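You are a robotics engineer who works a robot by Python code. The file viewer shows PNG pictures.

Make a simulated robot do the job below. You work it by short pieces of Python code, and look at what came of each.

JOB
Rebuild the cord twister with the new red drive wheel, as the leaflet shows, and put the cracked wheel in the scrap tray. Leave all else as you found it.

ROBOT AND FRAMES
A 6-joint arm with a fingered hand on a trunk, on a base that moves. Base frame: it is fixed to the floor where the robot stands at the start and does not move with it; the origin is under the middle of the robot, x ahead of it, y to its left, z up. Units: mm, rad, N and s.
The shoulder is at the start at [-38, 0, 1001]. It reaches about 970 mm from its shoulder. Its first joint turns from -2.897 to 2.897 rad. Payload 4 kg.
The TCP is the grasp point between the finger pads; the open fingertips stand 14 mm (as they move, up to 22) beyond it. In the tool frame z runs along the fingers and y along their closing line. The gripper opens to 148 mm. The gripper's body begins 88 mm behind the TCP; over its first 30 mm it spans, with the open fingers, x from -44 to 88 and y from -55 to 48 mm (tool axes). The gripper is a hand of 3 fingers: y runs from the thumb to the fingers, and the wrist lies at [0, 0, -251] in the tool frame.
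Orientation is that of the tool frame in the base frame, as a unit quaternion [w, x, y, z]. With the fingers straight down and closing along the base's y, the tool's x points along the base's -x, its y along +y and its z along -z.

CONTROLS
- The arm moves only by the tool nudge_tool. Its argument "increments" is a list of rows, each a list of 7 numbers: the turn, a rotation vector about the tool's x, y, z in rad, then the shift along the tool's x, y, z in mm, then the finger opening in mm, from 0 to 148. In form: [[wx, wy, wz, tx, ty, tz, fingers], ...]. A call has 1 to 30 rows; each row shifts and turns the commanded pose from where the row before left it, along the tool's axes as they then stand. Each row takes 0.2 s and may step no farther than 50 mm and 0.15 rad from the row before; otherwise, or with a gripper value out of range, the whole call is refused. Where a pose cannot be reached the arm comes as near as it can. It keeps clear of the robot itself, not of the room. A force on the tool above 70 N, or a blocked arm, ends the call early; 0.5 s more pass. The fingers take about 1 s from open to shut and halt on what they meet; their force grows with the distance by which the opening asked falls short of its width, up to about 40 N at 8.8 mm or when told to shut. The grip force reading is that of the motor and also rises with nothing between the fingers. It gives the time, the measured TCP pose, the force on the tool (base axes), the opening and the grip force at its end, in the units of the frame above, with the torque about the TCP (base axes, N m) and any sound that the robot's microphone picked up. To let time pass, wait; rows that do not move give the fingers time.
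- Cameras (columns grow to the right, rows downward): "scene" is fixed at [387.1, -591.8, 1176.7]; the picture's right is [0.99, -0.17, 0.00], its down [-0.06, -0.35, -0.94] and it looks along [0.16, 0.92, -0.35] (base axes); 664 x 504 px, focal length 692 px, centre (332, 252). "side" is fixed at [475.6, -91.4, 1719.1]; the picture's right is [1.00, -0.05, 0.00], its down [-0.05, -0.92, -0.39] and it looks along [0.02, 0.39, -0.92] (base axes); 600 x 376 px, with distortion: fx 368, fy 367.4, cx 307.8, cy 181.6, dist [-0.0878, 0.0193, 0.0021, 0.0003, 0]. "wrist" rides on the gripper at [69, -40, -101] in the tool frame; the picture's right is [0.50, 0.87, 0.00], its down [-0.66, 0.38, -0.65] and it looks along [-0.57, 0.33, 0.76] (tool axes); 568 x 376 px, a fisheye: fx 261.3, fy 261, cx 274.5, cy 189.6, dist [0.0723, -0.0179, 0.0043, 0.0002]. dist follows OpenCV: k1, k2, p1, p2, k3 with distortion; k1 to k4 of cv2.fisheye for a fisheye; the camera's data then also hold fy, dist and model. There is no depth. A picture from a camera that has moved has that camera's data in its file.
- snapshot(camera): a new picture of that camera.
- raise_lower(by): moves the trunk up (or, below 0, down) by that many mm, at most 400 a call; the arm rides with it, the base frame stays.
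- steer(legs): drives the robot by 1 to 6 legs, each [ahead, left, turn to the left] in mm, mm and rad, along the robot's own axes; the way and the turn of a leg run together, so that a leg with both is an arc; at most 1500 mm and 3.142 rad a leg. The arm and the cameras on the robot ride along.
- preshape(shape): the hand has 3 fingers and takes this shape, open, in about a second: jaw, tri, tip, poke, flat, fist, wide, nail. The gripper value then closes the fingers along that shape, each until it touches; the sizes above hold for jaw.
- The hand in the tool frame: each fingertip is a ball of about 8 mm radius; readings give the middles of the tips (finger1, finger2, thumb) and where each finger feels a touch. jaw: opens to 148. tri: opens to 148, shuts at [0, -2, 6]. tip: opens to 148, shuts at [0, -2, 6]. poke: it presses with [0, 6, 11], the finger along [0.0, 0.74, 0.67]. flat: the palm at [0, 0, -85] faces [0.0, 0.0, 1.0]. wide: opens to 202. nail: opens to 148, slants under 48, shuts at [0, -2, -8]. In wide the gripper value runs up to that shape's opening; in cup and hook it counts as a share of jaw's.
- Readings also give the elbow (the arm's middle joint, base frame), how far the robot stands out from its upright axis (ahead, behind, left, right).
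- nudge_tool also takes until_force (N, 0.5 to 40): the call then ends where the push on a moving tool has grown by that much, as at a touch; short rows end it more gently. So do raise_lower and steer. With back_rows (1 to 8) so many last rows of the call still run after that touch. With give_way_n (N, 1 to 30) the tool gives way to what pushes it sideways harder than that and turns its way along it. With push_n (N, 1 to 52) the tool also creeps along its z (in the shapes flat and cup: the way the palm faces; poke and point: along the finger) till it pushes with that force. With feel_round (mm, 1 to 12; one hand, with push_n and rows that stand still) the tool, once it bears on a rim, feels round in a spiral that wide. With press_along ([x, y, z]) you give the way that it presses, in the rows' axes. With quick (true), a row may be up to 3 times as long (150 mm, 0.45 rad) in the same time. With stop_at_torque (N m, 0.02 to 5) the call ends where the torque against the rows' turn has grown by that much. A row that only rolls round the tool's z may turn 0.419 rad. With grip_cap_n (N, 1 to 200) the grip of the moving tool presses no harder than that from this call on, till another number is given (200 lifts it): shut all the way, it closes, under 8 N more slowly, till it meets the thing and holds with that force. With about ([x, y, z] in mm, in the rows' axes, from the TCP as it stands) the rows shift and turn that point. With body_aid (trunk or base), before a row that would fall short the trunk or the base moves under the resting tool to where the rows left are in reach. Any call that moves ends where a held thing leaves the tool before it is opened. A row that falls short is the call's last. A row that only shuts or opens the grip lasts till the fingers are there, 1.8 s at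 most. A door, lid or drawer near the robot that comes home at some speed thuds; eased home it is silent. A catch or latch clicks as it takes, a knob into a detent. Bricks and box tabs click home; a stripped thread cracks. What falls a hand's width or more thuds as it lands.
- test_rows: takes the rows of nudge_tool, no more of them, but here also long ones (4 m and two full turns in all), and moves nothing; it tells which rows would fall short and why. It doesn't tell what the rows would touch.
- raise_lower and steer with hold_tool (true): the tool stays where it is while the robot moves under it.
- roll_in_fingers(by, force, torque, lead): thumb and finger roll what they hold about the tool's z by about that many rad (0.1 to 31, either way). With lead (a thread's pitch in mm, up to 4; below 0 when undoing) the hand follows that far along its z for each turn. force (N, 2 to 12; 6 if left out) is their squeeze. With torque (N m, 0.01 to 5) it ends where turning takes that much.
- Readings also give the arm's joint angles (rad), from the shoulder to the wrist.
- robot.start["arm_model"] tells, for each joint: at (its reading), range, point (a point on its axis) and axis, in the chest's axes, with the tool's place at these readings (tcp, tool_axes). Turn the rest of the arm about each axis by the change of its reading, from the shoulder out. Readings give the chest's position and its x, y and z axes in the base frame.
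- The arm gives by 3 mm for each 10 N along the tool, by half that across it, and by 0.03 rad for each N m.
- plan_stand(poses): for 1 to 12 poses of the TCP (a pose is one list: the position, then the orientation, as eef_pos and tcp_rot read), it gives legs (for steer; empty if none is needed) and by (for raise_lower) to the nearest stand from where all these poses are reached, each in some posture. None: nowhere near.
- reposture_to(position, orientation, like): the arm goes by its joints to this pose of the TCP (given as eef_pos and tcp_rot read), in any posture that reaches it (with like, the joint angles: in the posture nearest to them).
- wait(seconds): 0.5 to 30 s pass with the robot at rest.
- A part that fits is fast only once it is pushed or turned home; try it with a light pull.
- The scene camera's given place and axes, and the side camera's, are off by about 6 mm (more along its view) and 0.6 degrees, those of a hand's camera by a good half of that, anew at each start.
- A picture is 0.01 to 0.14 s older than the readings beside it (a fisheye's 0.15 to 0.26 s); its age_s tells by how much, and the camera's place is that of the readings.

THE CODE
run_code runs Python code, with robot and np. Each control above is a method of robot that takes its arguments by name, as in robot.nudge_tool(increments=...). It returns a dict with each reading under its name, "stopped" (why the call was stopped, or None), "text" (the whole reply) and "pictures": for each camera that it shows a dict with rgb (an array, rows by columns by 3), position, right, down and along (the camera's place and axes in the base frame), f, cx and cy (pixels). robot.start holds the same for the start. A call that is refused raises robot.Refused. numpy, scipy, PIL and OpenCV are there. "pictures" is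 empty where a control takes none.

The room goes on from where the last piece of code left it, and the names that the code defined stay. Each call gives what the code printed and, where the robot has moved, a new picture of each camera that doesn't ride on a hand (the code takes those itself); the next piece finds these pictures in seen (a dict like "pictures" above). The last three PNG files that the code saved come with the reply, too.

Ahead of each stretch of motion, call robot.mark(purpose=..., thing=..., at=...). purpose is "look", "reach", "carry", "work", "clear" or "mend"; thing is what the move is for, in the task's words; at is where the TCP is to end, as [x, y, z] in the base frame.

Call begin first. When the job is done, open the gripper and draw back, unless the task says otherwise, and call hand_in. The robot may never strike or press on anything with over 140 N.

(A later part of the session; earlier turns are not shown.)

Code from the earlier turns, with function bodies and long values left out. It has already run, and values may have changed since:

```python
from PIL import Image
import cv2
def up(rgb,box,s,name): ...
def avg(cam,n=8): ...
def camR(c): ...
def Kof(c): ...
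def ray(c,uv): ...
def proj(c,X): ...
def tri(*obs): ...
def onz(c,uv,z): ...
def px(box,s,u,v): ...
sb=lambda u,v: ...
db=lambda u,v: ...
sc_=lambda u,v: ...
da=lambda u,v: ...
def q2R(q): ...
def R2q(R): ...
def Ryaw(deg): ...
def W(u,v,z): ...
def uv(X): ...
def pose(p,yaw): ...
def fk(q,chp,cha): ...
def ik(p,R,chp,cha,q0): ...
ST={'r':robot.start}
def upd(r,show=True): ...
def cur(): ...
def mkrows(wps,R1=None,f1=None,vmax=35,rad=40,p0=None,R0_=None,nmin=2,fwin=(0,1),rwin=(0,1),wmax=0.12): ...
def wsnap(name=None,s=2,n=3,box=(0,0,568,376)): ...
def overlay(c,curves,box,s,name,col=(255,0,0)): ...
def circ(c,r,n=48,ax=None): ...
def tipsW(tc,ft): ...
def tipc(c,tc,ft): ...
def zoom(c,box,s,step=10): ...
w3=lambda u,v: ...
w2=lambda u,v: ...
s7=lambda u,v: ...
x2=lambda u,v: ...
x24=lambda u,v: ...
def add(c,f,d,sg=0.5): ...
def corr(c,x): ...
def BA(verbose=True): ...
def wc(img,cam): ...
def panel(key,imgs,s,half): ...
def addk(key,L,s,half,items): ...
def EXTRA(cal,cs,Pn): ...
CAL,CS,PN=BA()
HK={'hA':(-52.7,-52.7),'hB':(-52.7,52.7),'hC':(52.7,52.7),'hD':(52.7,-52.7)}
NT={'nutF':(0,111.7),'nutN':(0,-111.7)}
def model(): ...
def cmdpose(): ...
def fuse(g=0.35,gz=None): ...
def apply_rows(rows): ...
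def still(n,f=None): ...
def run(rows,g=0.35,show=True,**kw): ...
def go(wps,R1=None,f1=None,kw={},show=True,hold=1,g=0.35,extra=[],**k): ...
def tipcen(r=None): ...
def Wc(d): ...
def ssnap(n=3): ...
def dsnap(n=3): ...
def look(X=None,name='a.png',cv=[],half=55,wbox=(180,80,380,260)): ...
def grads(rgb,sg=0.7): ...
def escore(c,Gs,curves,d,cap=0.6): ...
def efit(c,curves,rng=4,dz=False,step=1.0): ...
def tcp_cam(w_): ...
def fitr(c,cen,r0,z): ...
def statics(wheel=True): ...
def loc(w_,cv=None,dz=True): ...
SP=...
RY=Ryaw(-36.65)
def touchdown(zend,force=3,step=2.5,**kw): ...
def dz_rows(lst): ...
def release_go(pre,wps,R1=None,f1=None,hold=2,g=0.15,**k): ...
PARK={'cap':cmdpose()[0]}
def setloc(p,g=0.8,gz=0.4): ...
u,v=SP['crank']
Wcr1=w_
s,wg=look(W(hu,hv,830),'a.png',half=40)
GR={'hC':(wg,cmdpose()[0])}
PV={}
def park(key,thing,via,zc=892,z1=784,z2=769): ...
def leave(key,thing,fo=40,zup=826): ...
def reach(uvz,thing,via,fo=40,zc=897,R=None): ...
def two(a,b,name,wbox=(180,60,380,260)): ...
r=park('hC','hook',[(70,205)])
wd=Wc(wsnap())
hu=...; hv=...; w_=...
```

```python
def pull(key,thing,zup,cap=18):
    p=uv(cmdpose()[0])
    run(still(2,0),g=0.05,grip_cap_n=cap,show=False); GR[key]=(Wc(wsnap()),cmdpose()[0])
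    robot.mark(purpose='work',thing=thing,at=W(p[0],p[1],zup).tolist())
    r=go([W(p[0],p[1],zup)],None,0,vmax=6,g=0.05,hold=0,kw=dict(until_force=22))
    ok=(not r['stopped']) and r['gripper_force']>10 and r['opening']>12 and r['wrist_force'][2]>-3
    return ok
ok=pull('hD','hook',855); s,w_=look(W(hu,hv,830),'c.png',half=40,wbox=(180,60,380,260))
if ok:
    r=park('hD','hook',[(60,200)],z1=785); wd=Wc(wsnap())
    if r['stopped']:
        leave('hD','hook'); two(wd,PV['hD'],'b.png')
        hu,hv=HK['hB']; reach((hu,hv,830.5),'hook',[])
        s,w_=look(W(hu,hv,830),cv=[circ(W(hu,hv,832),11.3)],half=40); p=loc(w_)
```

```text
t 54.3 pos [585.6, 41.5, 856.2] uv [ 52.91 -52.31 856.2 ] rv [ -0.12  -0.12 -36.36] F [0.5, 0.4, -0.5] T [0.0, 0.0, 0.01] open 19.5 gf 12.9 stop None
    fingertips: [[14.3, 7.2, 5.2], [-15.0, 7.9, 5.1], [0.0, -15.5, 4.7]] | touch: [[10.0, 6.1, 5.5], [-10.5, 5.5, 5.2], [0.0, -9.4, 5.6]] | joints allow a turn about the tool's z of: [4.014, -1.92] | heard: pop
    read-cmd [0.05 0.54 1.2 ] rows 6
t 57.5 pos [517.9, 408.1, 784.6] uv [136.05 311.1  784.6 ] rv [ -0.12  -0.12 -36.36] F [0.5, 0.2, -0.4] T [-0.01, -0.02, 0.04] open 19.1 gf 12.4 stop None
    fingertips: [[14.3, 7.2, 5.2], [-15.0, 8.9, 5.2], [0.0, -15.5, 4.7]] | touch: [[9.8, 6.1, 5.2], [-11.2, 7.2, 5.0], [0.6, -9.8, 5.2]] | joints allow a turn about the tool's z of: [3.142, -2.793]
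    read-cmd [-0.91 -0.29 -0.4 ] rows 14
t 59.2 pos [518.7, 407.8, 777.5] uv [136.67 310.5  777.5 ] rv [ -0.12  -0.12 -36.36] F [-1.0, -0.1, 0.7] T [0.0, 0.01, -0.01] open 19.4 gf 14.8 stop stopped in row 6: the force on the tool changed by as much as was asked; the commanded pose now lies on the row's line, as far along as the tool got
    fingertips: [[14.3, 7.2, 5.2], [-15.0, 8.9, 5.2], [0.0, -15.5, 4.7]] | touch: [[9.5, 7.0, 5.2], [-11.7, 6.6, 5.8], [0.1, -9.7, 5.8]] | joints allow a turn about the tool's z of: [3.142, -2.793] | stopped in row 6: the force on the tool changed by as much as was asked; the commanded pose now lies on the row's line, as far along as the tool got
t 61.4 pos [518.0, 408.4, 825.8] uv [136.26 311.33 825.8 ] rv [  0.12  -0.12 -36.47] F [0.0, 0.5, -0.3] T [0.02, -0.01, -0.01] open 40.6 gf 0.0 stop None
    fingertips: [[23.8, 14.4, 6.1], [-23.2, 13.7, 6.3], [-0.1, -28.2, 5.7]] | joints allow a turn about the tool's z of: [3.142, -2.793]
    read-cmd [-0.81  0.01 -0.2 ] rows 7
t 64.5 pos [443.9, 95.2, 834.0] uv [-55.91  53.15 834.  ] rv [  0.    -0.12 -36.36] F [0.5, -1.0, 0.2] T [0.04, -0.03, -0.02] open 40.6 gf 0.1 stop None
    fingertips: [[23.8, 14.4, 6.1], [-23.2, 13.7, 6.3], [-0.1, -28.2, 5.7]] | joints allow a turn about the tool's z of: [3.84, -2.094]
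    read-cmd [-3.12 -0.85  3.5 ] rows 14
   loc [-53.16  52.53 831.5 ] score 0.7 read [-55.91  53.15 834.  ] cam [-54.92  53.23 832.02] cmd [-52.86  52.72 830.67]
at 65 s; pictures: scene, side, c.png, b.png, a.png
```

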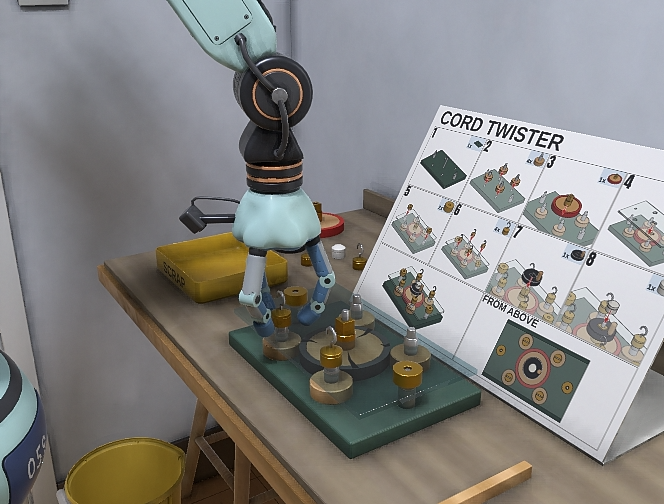

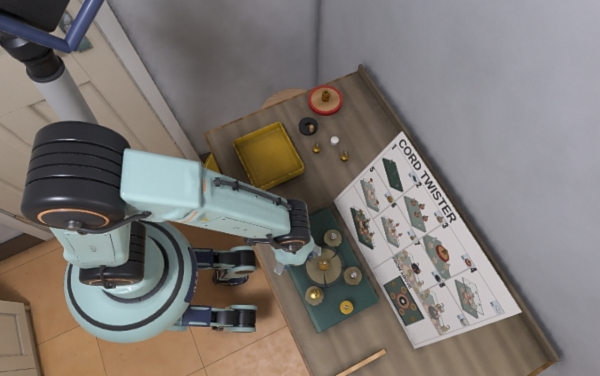

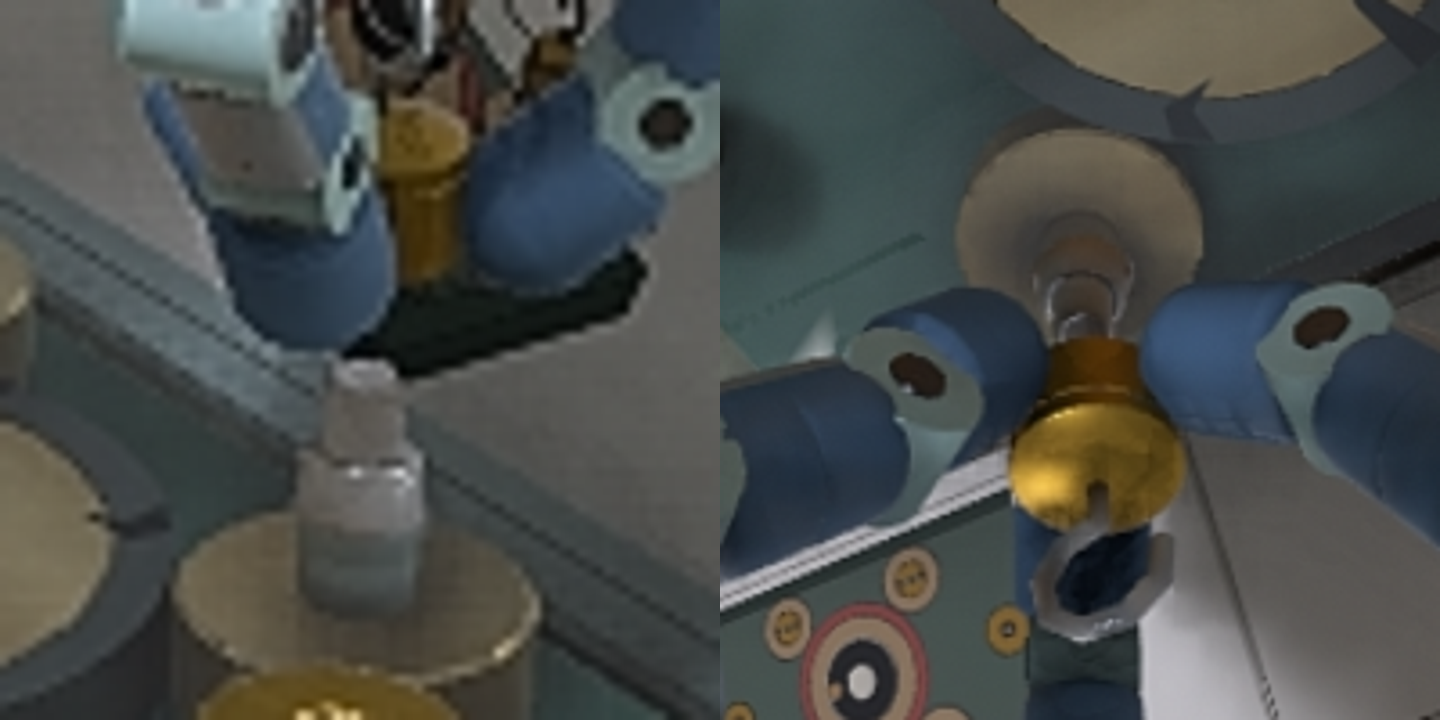

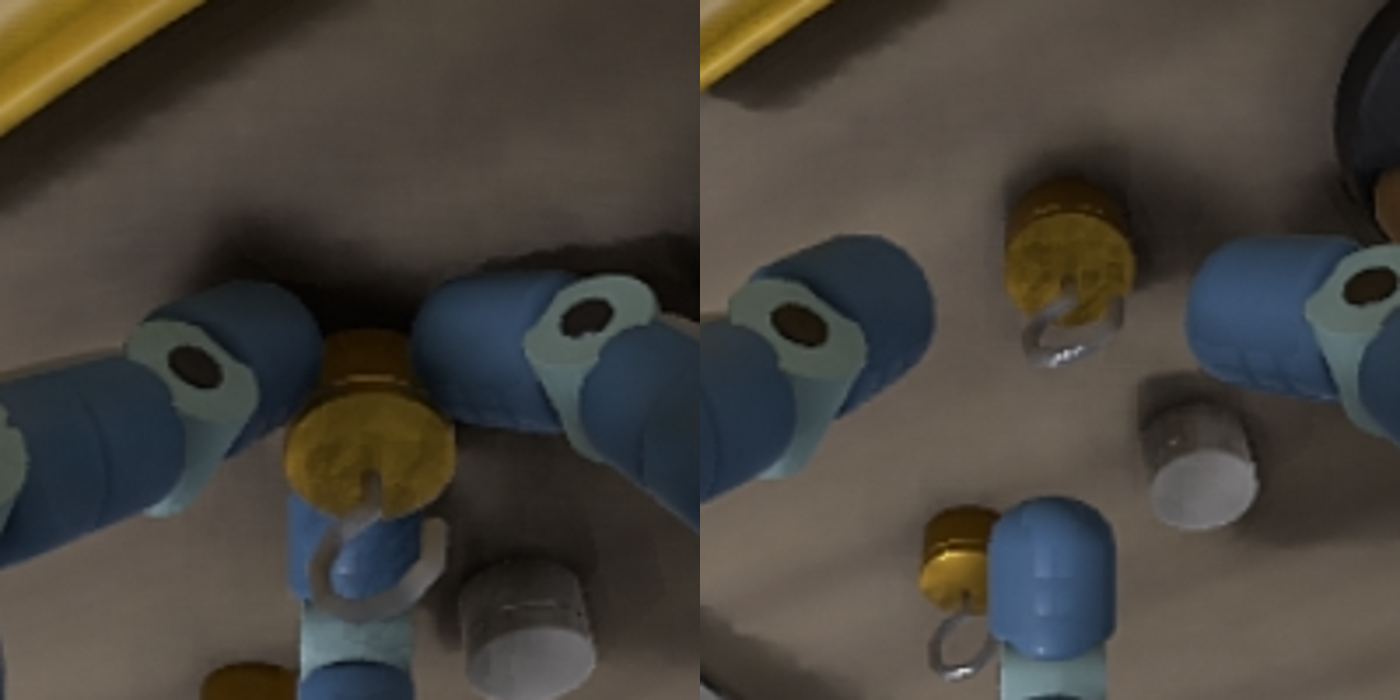

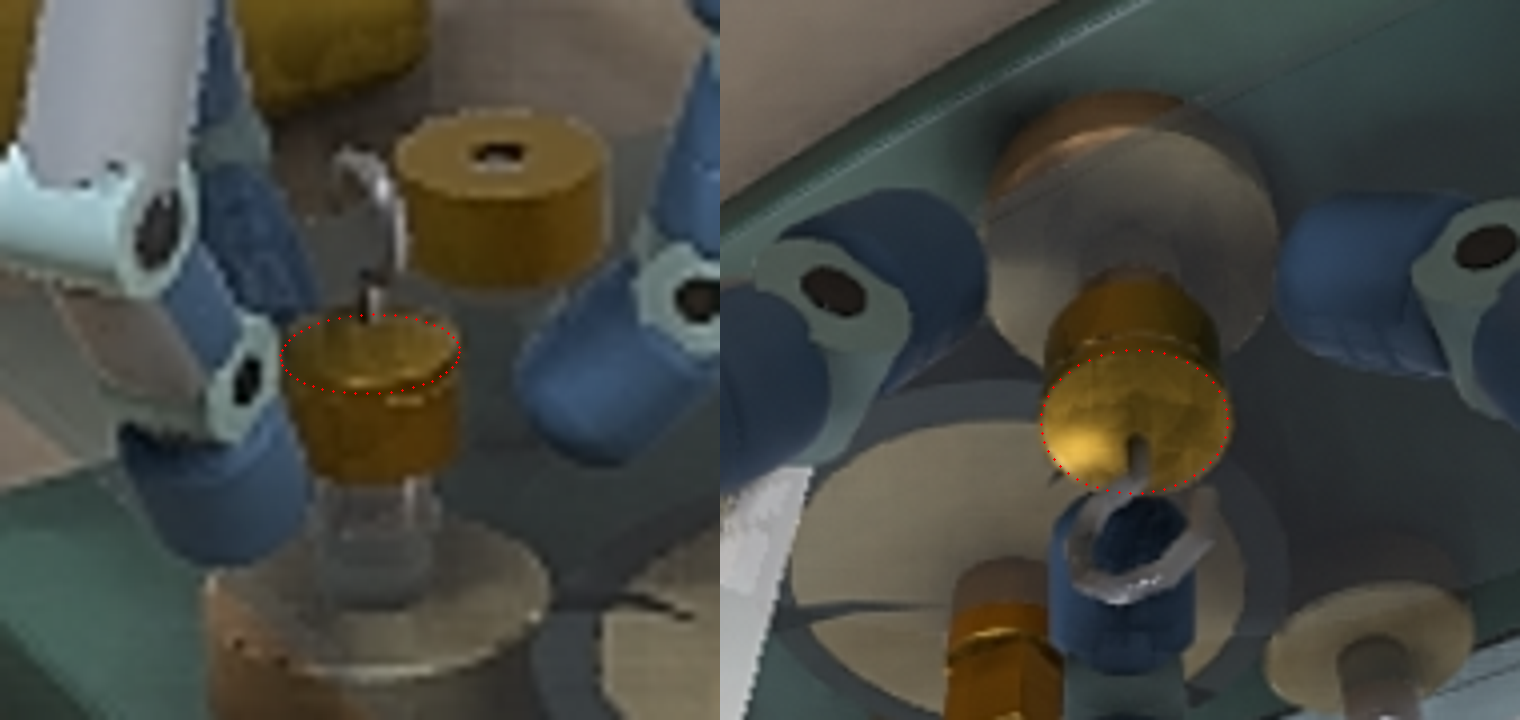

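```python
setloc(p,0.5,0.5)
ok=pull('hB','hook',855); s,w_=look(W(hu,hv,830),'c.png',half=40,wbox=(180,60,380,260))
if ok:
    r=park('hB','hook',[],zc=872,z1=785); wd=Wc(wsnap())
    if r['stopped']:
        leave('hB','hook'); two(wd,PV['hB'],'b.png')
        hu,hv=HK['hA']; reach((hu,hv,830.5),'hook',[(60,160)])
        s,w_=look(W(hu,hv,830),cv=[circ(W(hu,hv,832),11.3)],half=40); p=loc(w_)
```

```text
t 67.8 pos [445.1, 95.2, 856.4] uv [-54.8   52.68 856.4 ] rv [  0.    -0.23 -36.47] F [-0.6, -0.4, -0.1] T [0.04, 0.04, 0.0] open 18.8 gf 12.4 stop None
    fingertips: [[13.6, 7.2, 4.9], [-15.8, 9.5, 5.0], [0.0, -16.0, 4.7]] | touch: [[8.7, 5.9, 4.7], [-11.2, 6.4, 4.8], [0.7, -9.9, 5.3]] | joints allow a turn about the tool's z of: [3.84, -2.094] | heard: pop
    read-cmd [-1.67 -0.67  1.4 ] rows 6
t 70.4 pos [539.6, 348.9, 782.4] uv [132.51 248.15 782.4 ] rv [  0.    -0.12 -36.36] F [0.3, -0.9, 0.0] T [0.0, -0.01, 0.02] open 18.1 gf 12.6 stop None
    fingertips: [[13.6, 7.2, 4.9], [-16.0, 9.5, 5.9], [0.0, -16.0, 4.7]] | touch: [[9.1, 5.3, 5.4], [-10.7, 6.5, 5.2], [0.3, -9.0, 5.2]] | joints allow a turn about the tool's z of: [3.142, -2.618]
    read-cmd [-2.34 -0.85 -2.6 ] rows 11
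t 72.0 pos [541.3, 348.5, 777.3] uv [133.91 247.1  777.3 ] rv [  0.12  -0.12 -36.36] F [0.0, -0.5, 1.6] T [0.02, -0.03, 0.0] open 17.9 gf 16.3 stop stopped in row 6: the force on the tool changed by as much as was asked; the commanded pose now lies on the row's line, as far along as the tool got
    fingertips: [[13.6, 7.2, 4.9], [-15.2, 8.8, 5.8], [-0.5, -14.3, 4.3]] | touch: [[8.0, 5.8, 4.7], [-11.0, 7.4, 5.8], [-0.1, -9.0, 4.9]] | joints allow a turn about the tool's z of: [3.142, -2.618] | stopped in row 6: the force on the tool changed by as much as was asked; the commanded pose now lies on the row's line, as far along as the tool got
t 74.5 pos [540.9, 348.5, 826.8] uv [133.54 247.26 826.8 ] rv [  0.12  -0.12 -36.36] F [0.7, -0.1, 0.3] T [0.0, 0.02, 0.01] open 40.6 gf 0.1 stop None
    fingertips: [[24.7, 14.2, 5.6], [-25.8, 14.1, 6.2], [0.0, -28.6, 6.4]] | joints allow a turn about the tool's z of: [3.142, -2.618]
    read-cmd [-1.04 -1.25  0.8 ] rows 7
t 77.6 pos [487.9, -4.0, 829.7] uv [-54.83 -55.36 829.7 ] rv [  0.12  -0.12 -36.36] F [0.4, -0.3, 0.0] T [-0.02, -0.01, -0.03] open 40.6 gf 0.0 stop None
    fingertips: [[24.7, 14.2, 5.6], [-25.8, 14.1, 6.2], [0.0, -28.6, 6.4]] | joints allow a turn about the tool's z of: [4.189, -1.745]
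    read-cmd [-0.9  -3.29 -0.8 ] rows 15
   loc [-53.92 -53.99 832.86] score 0.68 read [-54.83 -55.36 829.7 ] cam [-53.33 -53.76 828.18] cmd [-52.81 -52.83 830.46]
at 78 s; pictures: scene, side, c.png, b.png, a.png
```

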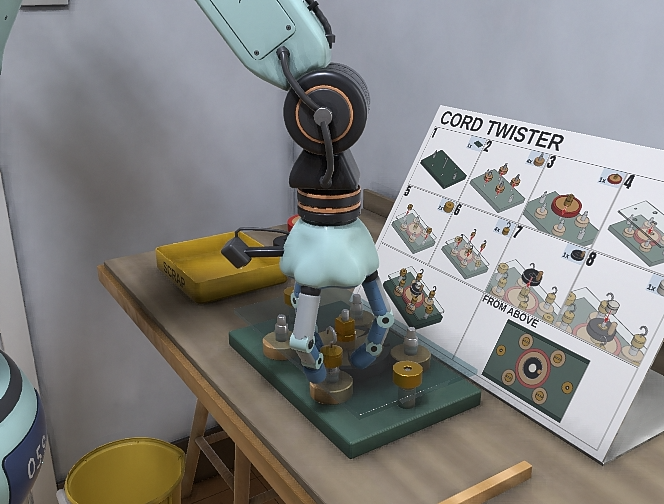

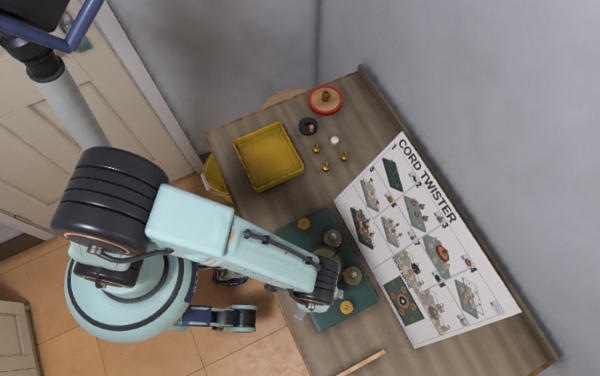

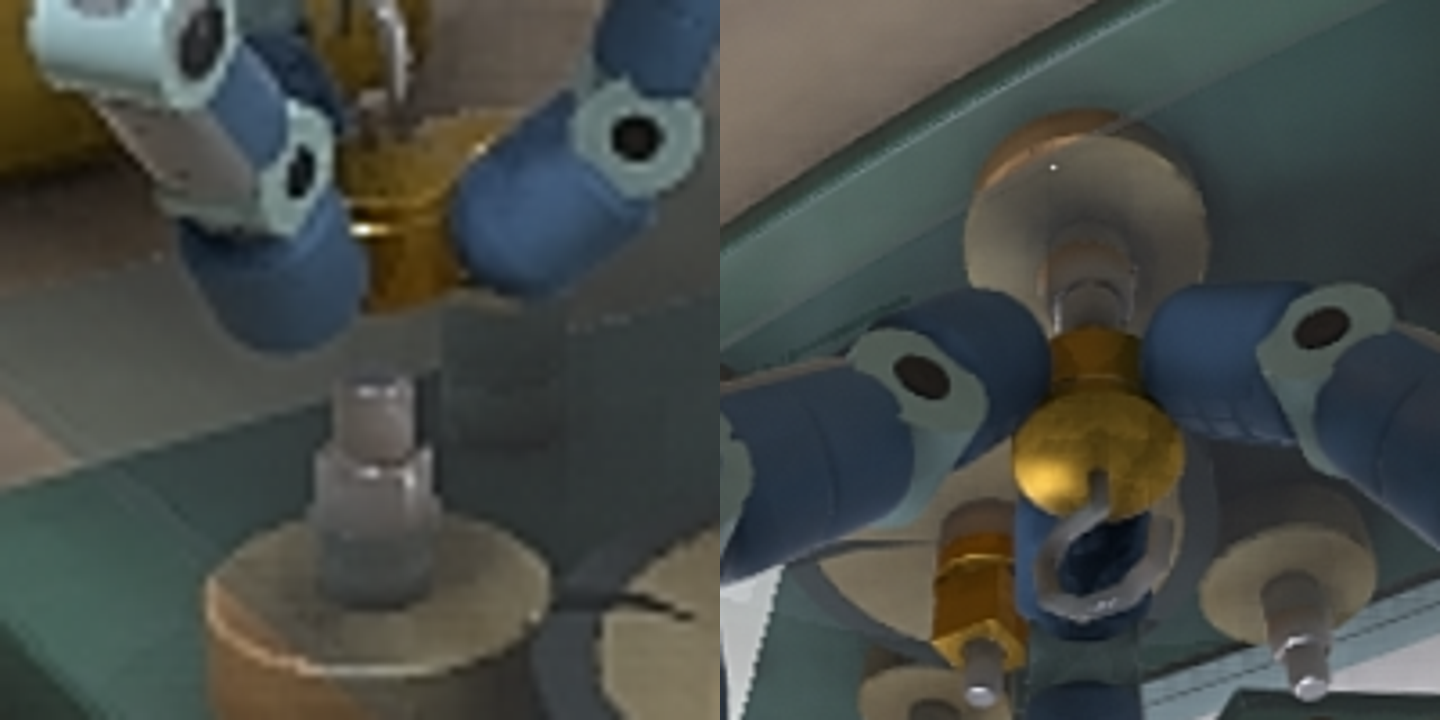

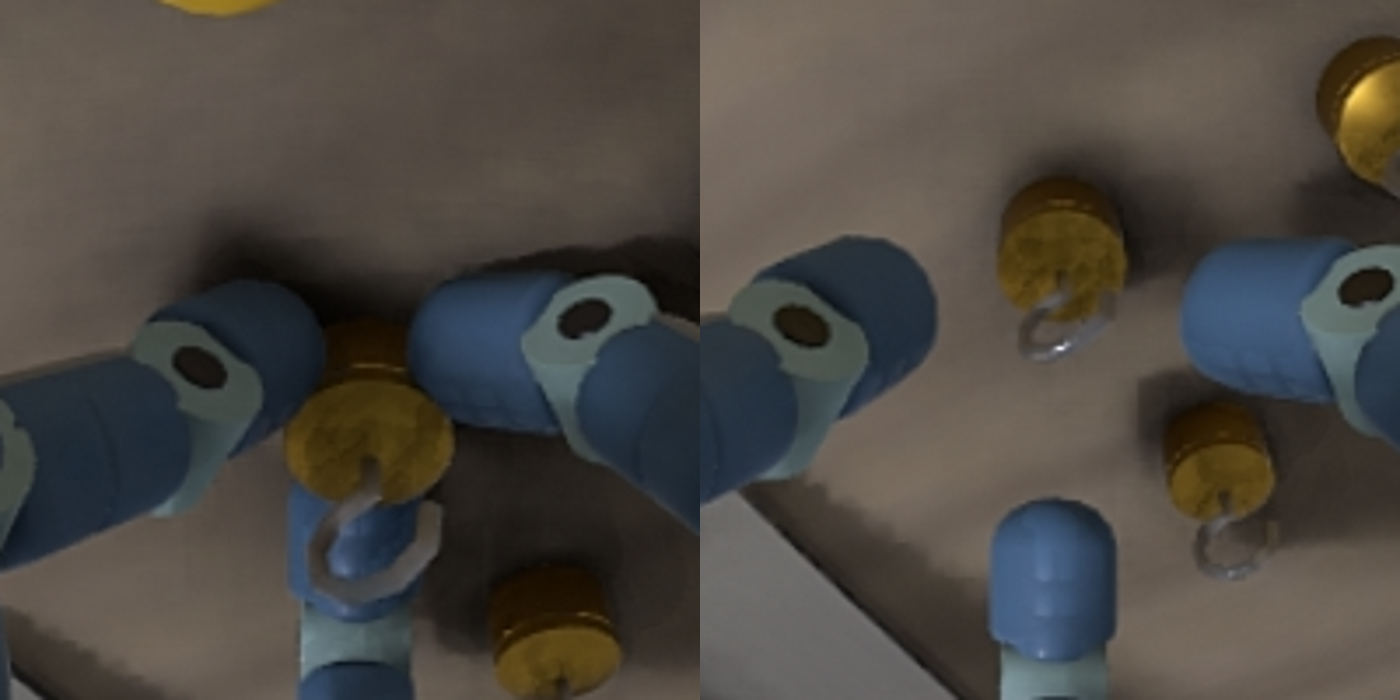

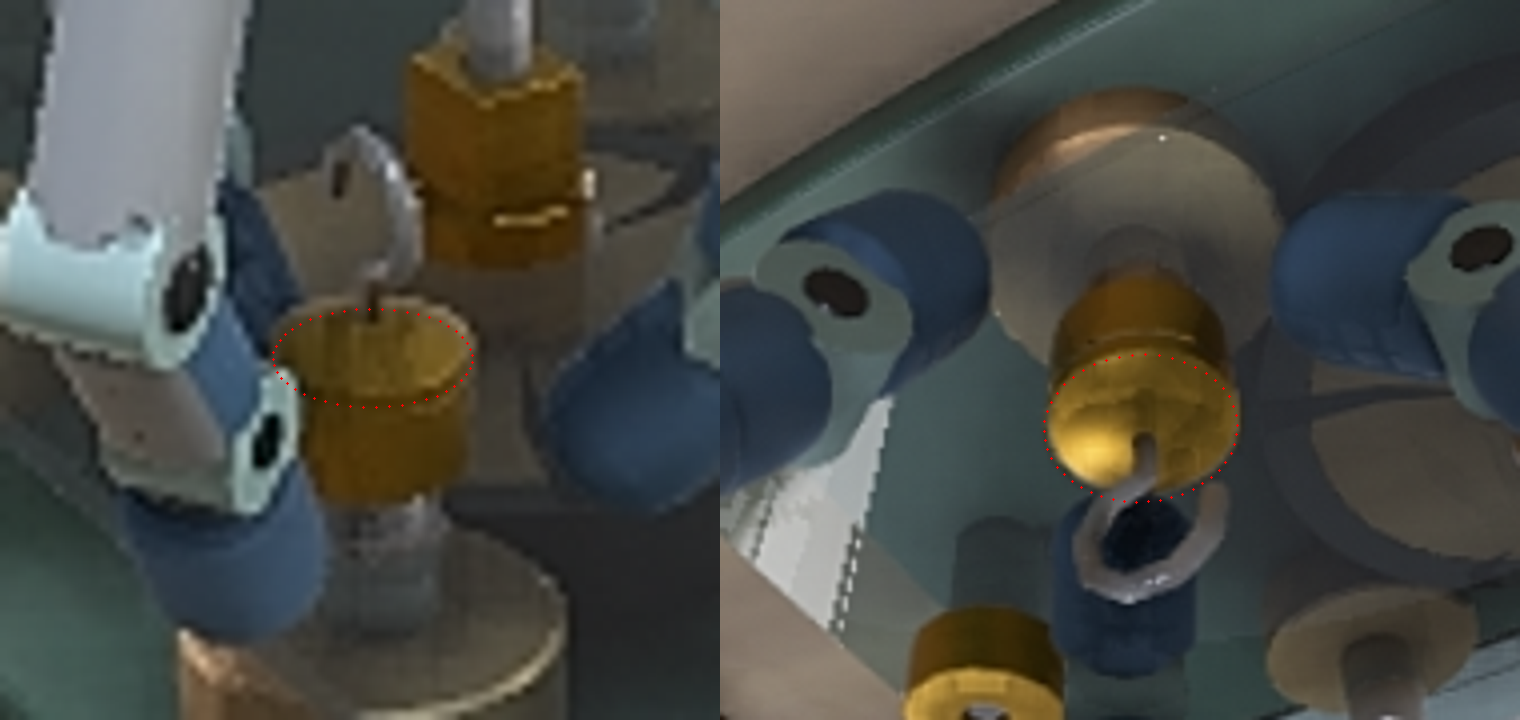

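```python
setloc(p,0.5,0.4)
def pull(key,thing,zup,cap=18):
    p=uv(cmdpose()[0])
    run(still(3,0),g=0.0,grip_cap_n=cap,show=False); GR[key]=(Wc(wsnap()),cmdpose()[0]); print(ST['r']['gripper_force'],ST['r']['wrist_force'],[l for l in ST['r']['text'].split('\n') if 'heard' in l])
    robot.mark(purpose='work',thing=thing,at=W(p[0],p[1],zup).tolist())
    r=go([W(p[0],p[1],zup)],None,0,vmax=6,g=0.0,hold=0,kw=dict(until_force=22))
    ok=(not r['stopped']) and r['gripper_force']>10 and r['opening']>12 and r['wrist_force'][2]>-3
    return ok
ok=pull('hA','hook',855); s,w_=look(W(hu,hv,830),'c.png',half=40,wbox=(180,60,380,260))
if ok:
    r=park('hA','hook',[],zc=872,z1=785); wd=Wc(wsnap())
    if r['stopped']:
        leave('hA','hook'); two(wd,PV['hA'],'b.png')
        hu,hv=NT['nutF']; reach((hu,hv,826),'brass nut',[],fo=46,zc=872)
        s,w_=look(W(hu,hv,825),cv=[circ(W(hu,hv,824.7),14.5)],half=40); p=loc(w_)
```

```text
16.3 [0.5, -0.2, 0.7] []
t 81.5 pos [486.8, -1.6, 851.8] uv [-54.89 -52.72 851.8 ] rv [  0.12  -0.12 -36.36] F [0.6, 0.1, 0.3] T [0.0, -0.04, 0.03] open 18.5 gf 17.5 stop None
    fingertips: [[15.5, 8.8, 4.7], [-14.9, 8.9, 6.1], [0.3, -14.7, 4.8]] | touch: [[10.5, 7.3, 5.2], [-11.8, 7.8, 6.5], [-0.3, -8.7, 5.1]] | joints allow a turn about the tool's z of: [4.189, -1.745] | heard: pop
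    read-cmd [-1.67  0.03 -3.2 ] rows 6
t 84.1 pos [495.0, 286.6, 782.2] uv [ 66.87 208.62 782.2 ] rv [ -0.12  -0.12 -36.47] F [0.3, -0.4, -0.6] T [0.03, -0.02, 0.0] open 18.2 gf 18.1 stop None
    fingertips: [[15.5, 8.8, 4.7], [-14.9, 8.9, 6.1], [0.3, -14.7, 4.8]] | touch: [[10.1, 7.1, 5.0], [-10.9, 7.2, 5.2], [-0.5, -9.2, 5.4]] | joints allow a turn about the tool's z of: [3.316, -2.618]
    read-cmd [-1.29  0.13 -2.8 ] rows 11
t 85.7 pos [493.7, 287.3, 775.8] uv [ 65.95 209.78 775.8 ] rv [  0.12  -0.12 -36.36] F [0.2, 1.1, 0.5] T [-0.05, -0.02, -0.02] open 18.3 gf 17.5 stop stopped in row 5: the force on the tool changed by as much as was asked; the commanded pose now lies on the row's line, as far along as the tool got
    fingertips: [[15.5, 8.8, 4.7], [-15.4, 8.9, 4.8], [0.3, -14.7, 4.8]] | touch: [[10.7, 8.0, 5.4], [-11.5, 7.0, 6.5], [0.1, -9.8, 4.9]] | joints allow a turn about the tool's z of: [3.316, -2.618] | stopped in row 5: the force on the tool changed by as much as was asked; the commanded pose now lies on the row's line, as far along as the tool got
t 88.2 pos [495.3, 288.1, 826.4] uv [ 67.74 209.88 826.4 ] rv [  0.12  -0.12 -36.36] F [0.2, -0.5, 0.2] T [0.0, 0.01, -0.05] open 41.1 gf 0.0 stop None
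    fingertips: [[23.7, 14.3, 6.2], [-24.4, 14.6, 6.6], [0.0, -28.2, 5.2]] | joints allow a turn about the tool's z of: [3.316, -2.618]
    read-cmd [-0.99  1.63  0.4 ] rows 7
t 90.0 pos [470.9, 172.2, 825.3] uv [ -0.6  113.15 825.3 ] rv [ -0.12   0.   -36.83] F [0.1, -0.2, 0.1] T [0.0, -0.03, 0.02] open 45.0 gf 0.1 stop None
    fingertips: [[26.1, 15.0, 5.9], [-27.1, 15.3, 5.8], [-0.2, -31.6, 5.9]] | joints allow a turn about the tool's z of: [3.491, -2.443]
    read-cmd [-1.12  1.09 -0.7 ] rows 8
   loc [  2.98 111.96 826.78] score 0.66 read [ -0.6  113.15 825.3 ] cam [  0.71 112.48 825.59] cmd [ -0.03 111.77 825.97]
at 90 s; pictures: scene, side, c.png, b.png, a.png
```

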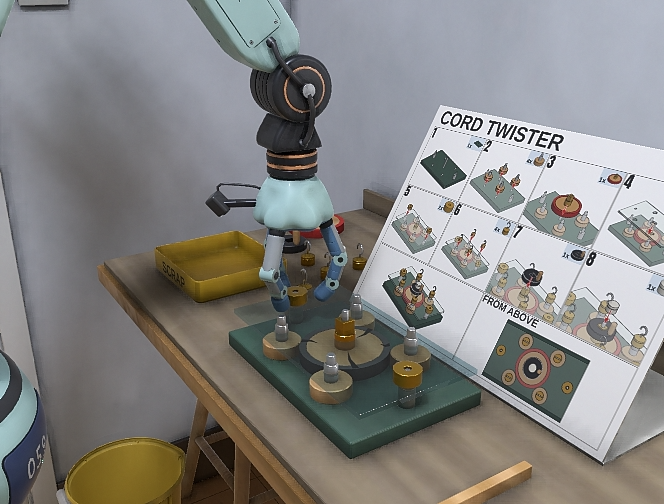

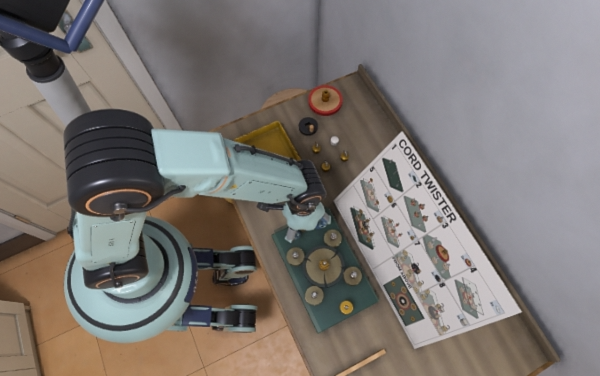

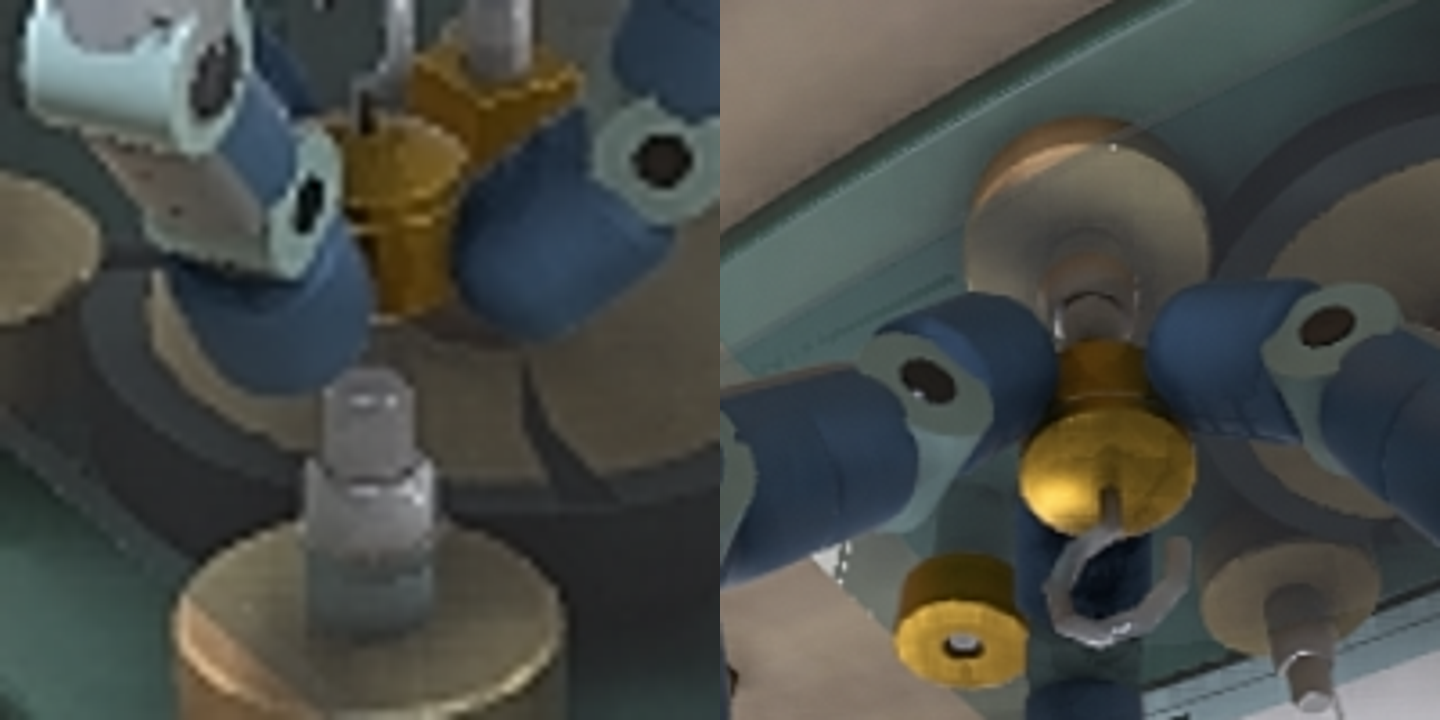

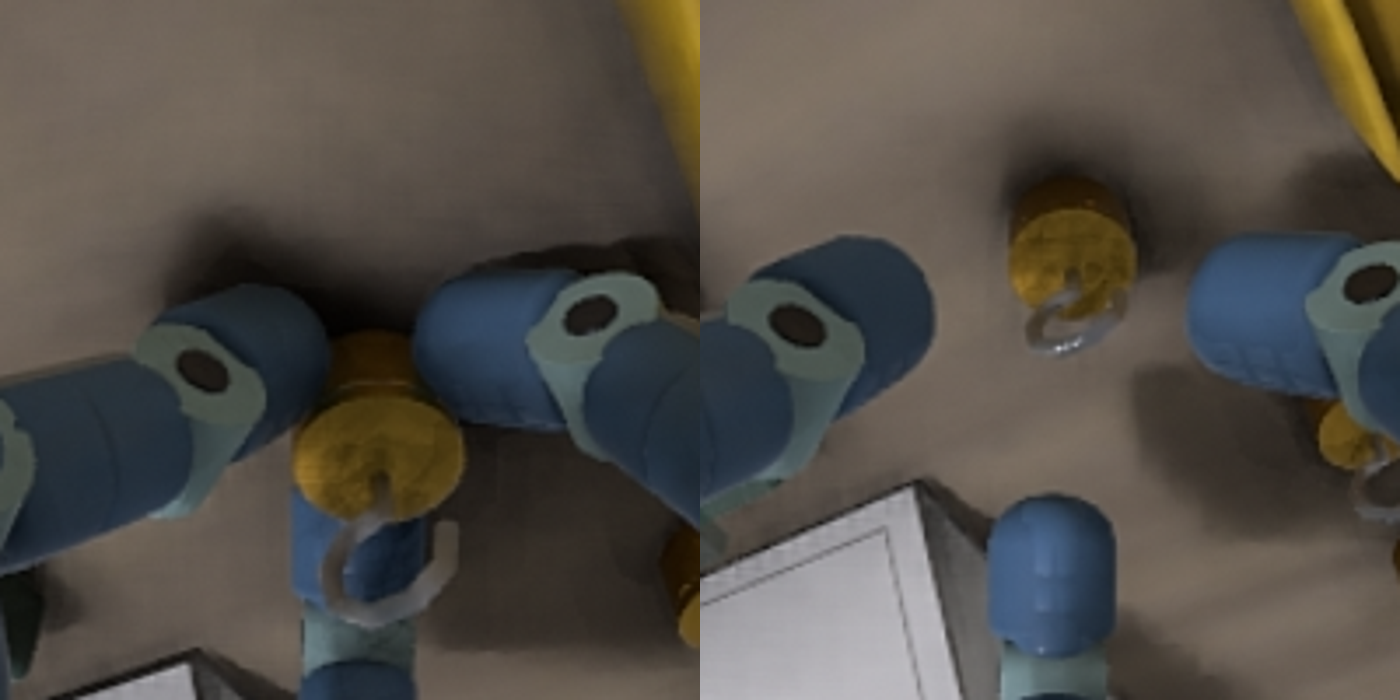

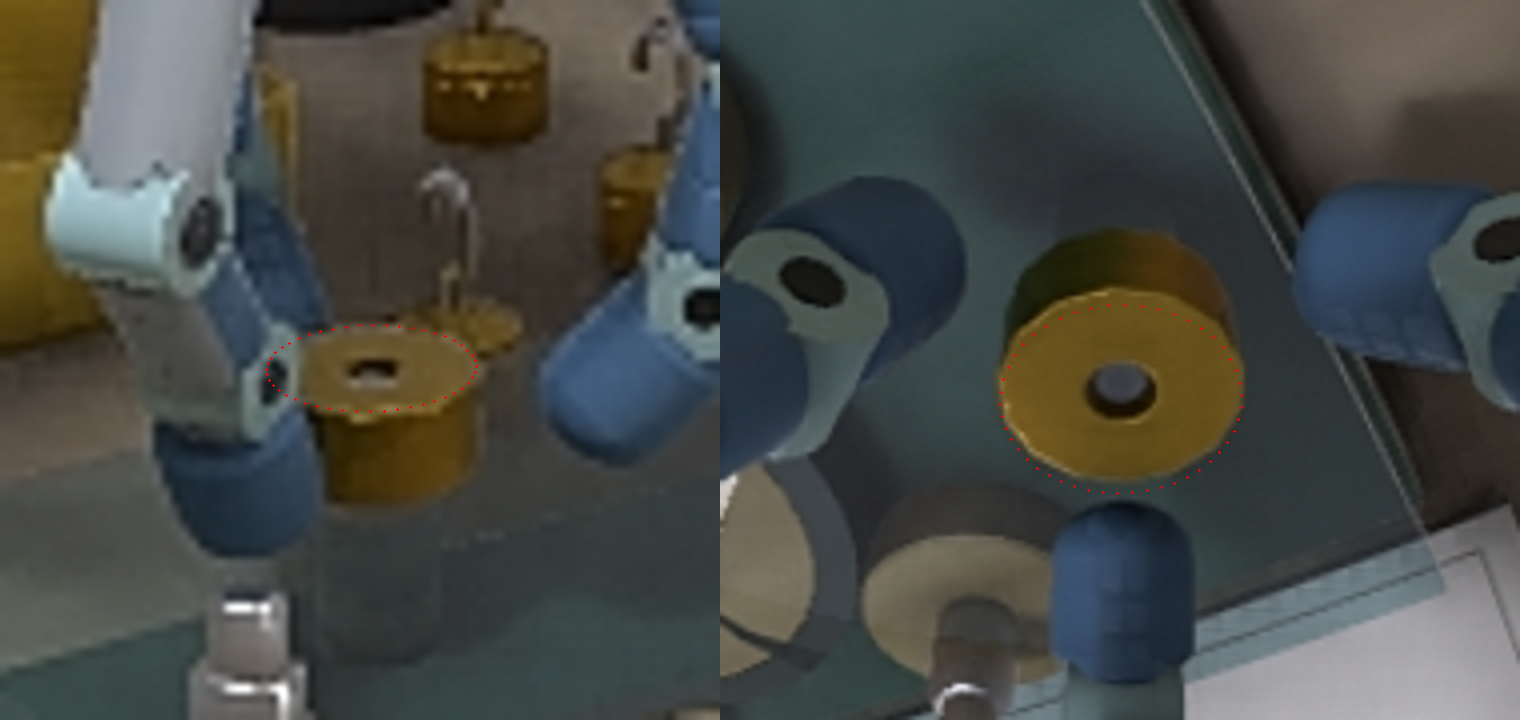

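```python
setloc(p,0.35,0.3)
go([W(hu,hv,826)],None,40,hold=0,extra=still(3,0),g=0,kw=dict(grip_cap_n=18)); print(tipcen())
GR['nutF']=(Wc(wsnap()),cmdpose()[0]); loc(GR['nutF'][0])
robot.mark(purpose='work',thing='brass nut',at=W(hu,hv,852).tolist())
r=go([W(hu,hv,852)],None,0,vmax=4,g=0.0,hold=0,kw=dict(until_force=14))
s,w_=look(W(hu,hv,825),half=45,wbox=(180,60,380,260))
```

```text
t 92.5 pos [469.5, 170.5, 824.3] uv [ -2.56 112.14 824.3 ] rv [ -0.12   0.   -36.83] F [-1.5, 0.2, 0.0] T [-0.03, 0.02, 0.05] open 27.3 gf 17.8 stop None
    mean force: [-2.25, -0.34, 0.05] | fingertips: [[16.9, 9.6, 4.1], [-18.0, 10.9, 4.8], [0.1, -16.9, 5.2]] | touch: [[12.4, 8.3, 4.2], [-14.1, 7.7, 5.4], [-0.9, -11.4, 5.3]] | joints allow a turn about the tool's z of: [3.491, -2.269]
    read-cmd [-2.52 -0.61 -1.7 ] rows 5
(array([-0.85,  2.28, 19.2 ]), array([ -0.17, 112.53, 819.6 ]))
   loc [ -0.81 111.24 823.99] score 0.64 read [ -2.56 112.14 824.3 ] cam [ -2.11 111.69 824.24] cmd [  0.  111.7 826. ]
t 93.9 pos [470.0, 171.2, 826.5] uv [ -1.82 112.58 826.5 ] rv [  0.     0.   -36.83] F [-1.4, -0.4, -0.3] T [0.03, 0.0, 0.01] open 26.8 gf 18.3 stop stopped in row 4: the force on the tool changed by as much as was asked; the commanded pose now lies on the row's line, as far along as the tool got
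    fingertips: [[16.6, 7.6, 4.3], [-19.0, 10.7, 5.1], [0.1, -16.9, 5.2]] | touch: [[12.3, 7.2, 3.7], [-15.8, 7.5, 4.8], [0.1, -12.8, 5.2]] | joints allow a turn about the tool's z of: [3.491, -2.269] | stopped in row 4: the force on the tool changed by as much as was asked; the commanded pose now lies on the row's line, as far along as the tool got
    read-cmd [ -2.02   0.09 -25.5 ] rows 9
at 94 s; pictures: scene, side, a.png
```

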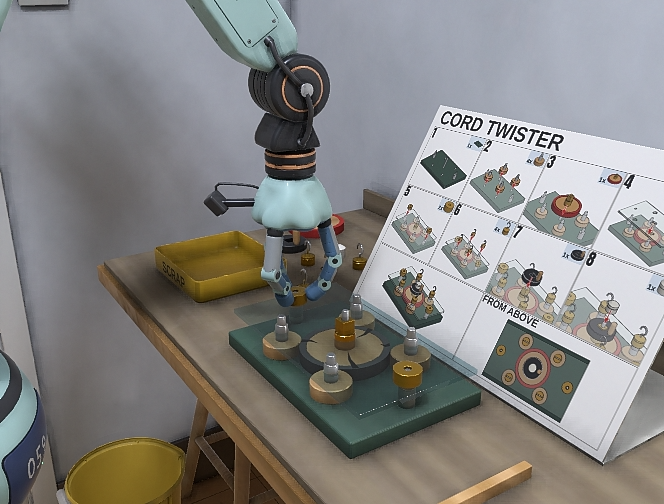

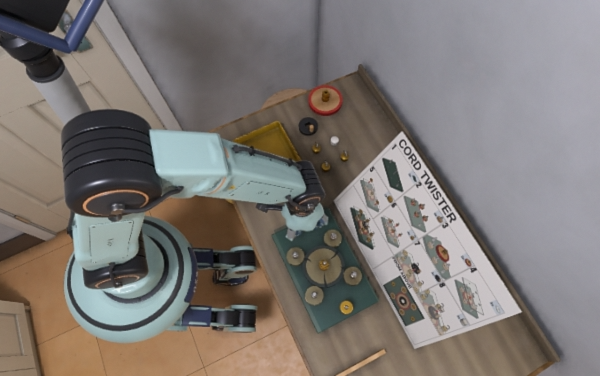

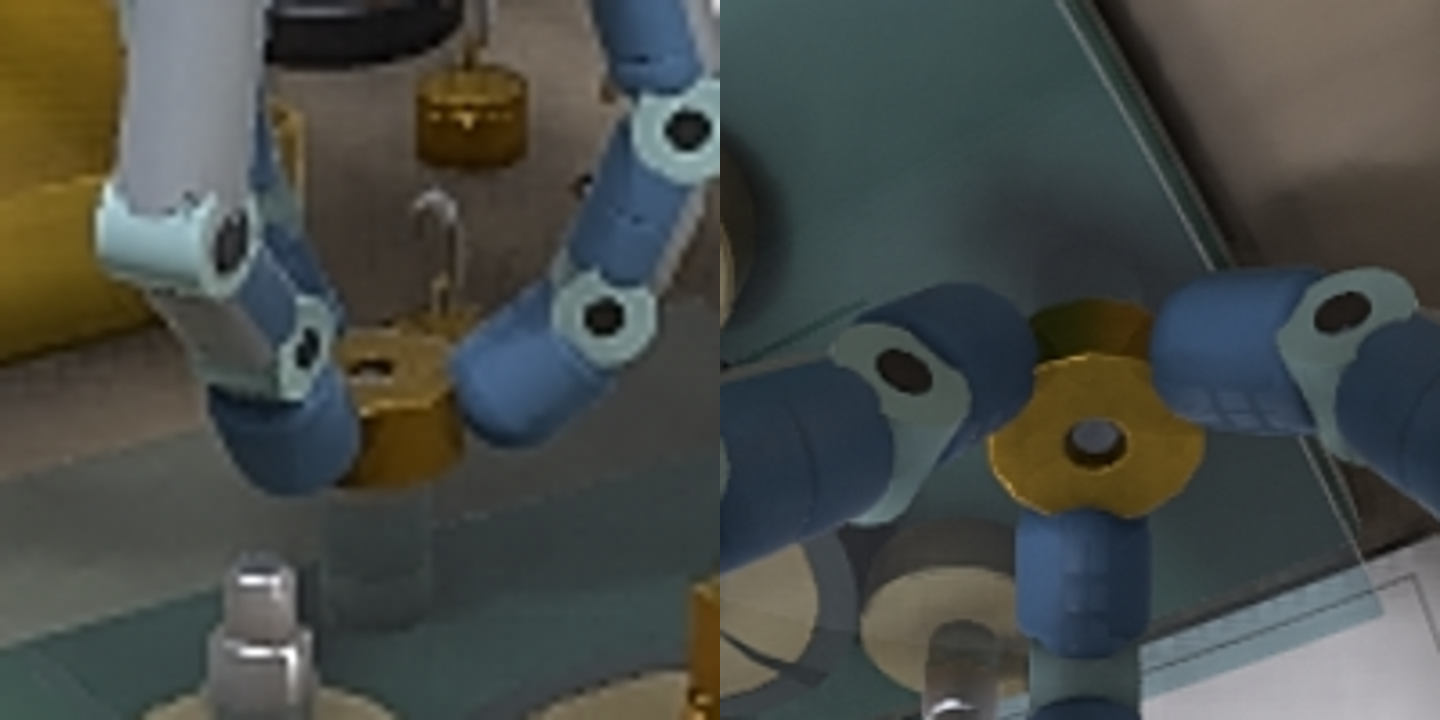

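```python
wn_=w_
def rect(c,u0,u1,t0,t1,s=6):
    BL=PN['lfBL'];BR=PN['lfBR'];TL=PN['lfTL']; ex=(BR-BL)/np.linalg.norm(BR-BL); ey=TL-BL; ey-=ex*(ey@ex); ey/=np.linalg.norm(ey)
    a,b=np.meshgrid(np.arange(u0,u1,1/s),np.arange(t1,t0,-1/s)); X=BL+a[...,None]*ex+b[...,None]*ey
    P=proj(c,X.reshape(-1,3)).reshape(a.shape+(2,)).astype(np.float32)
    return Image.fromarray(cv2.remap(c['rgb'],P[...,0],P[...,1],cv2.INTER_CUBIC))
ims=[rect(c,0,215,85,195,3.5) for c in (CS['S'],CS['W2'],GR['hC'][0],wn_,GR['hB'][0],Wcr1)]
im=Image.new('RGB',(ims[0].width*2,ims[0].height*3))
for i,a in enumerate(ims): im.paste(a,((i%2)*a.width,(i//2)*a.height))
im.save('a.png'); rect(CS['S'],0,420,0,305,3.4).save('b.png')
```

```text
at 94 s; pictures: a.png, b.png
```

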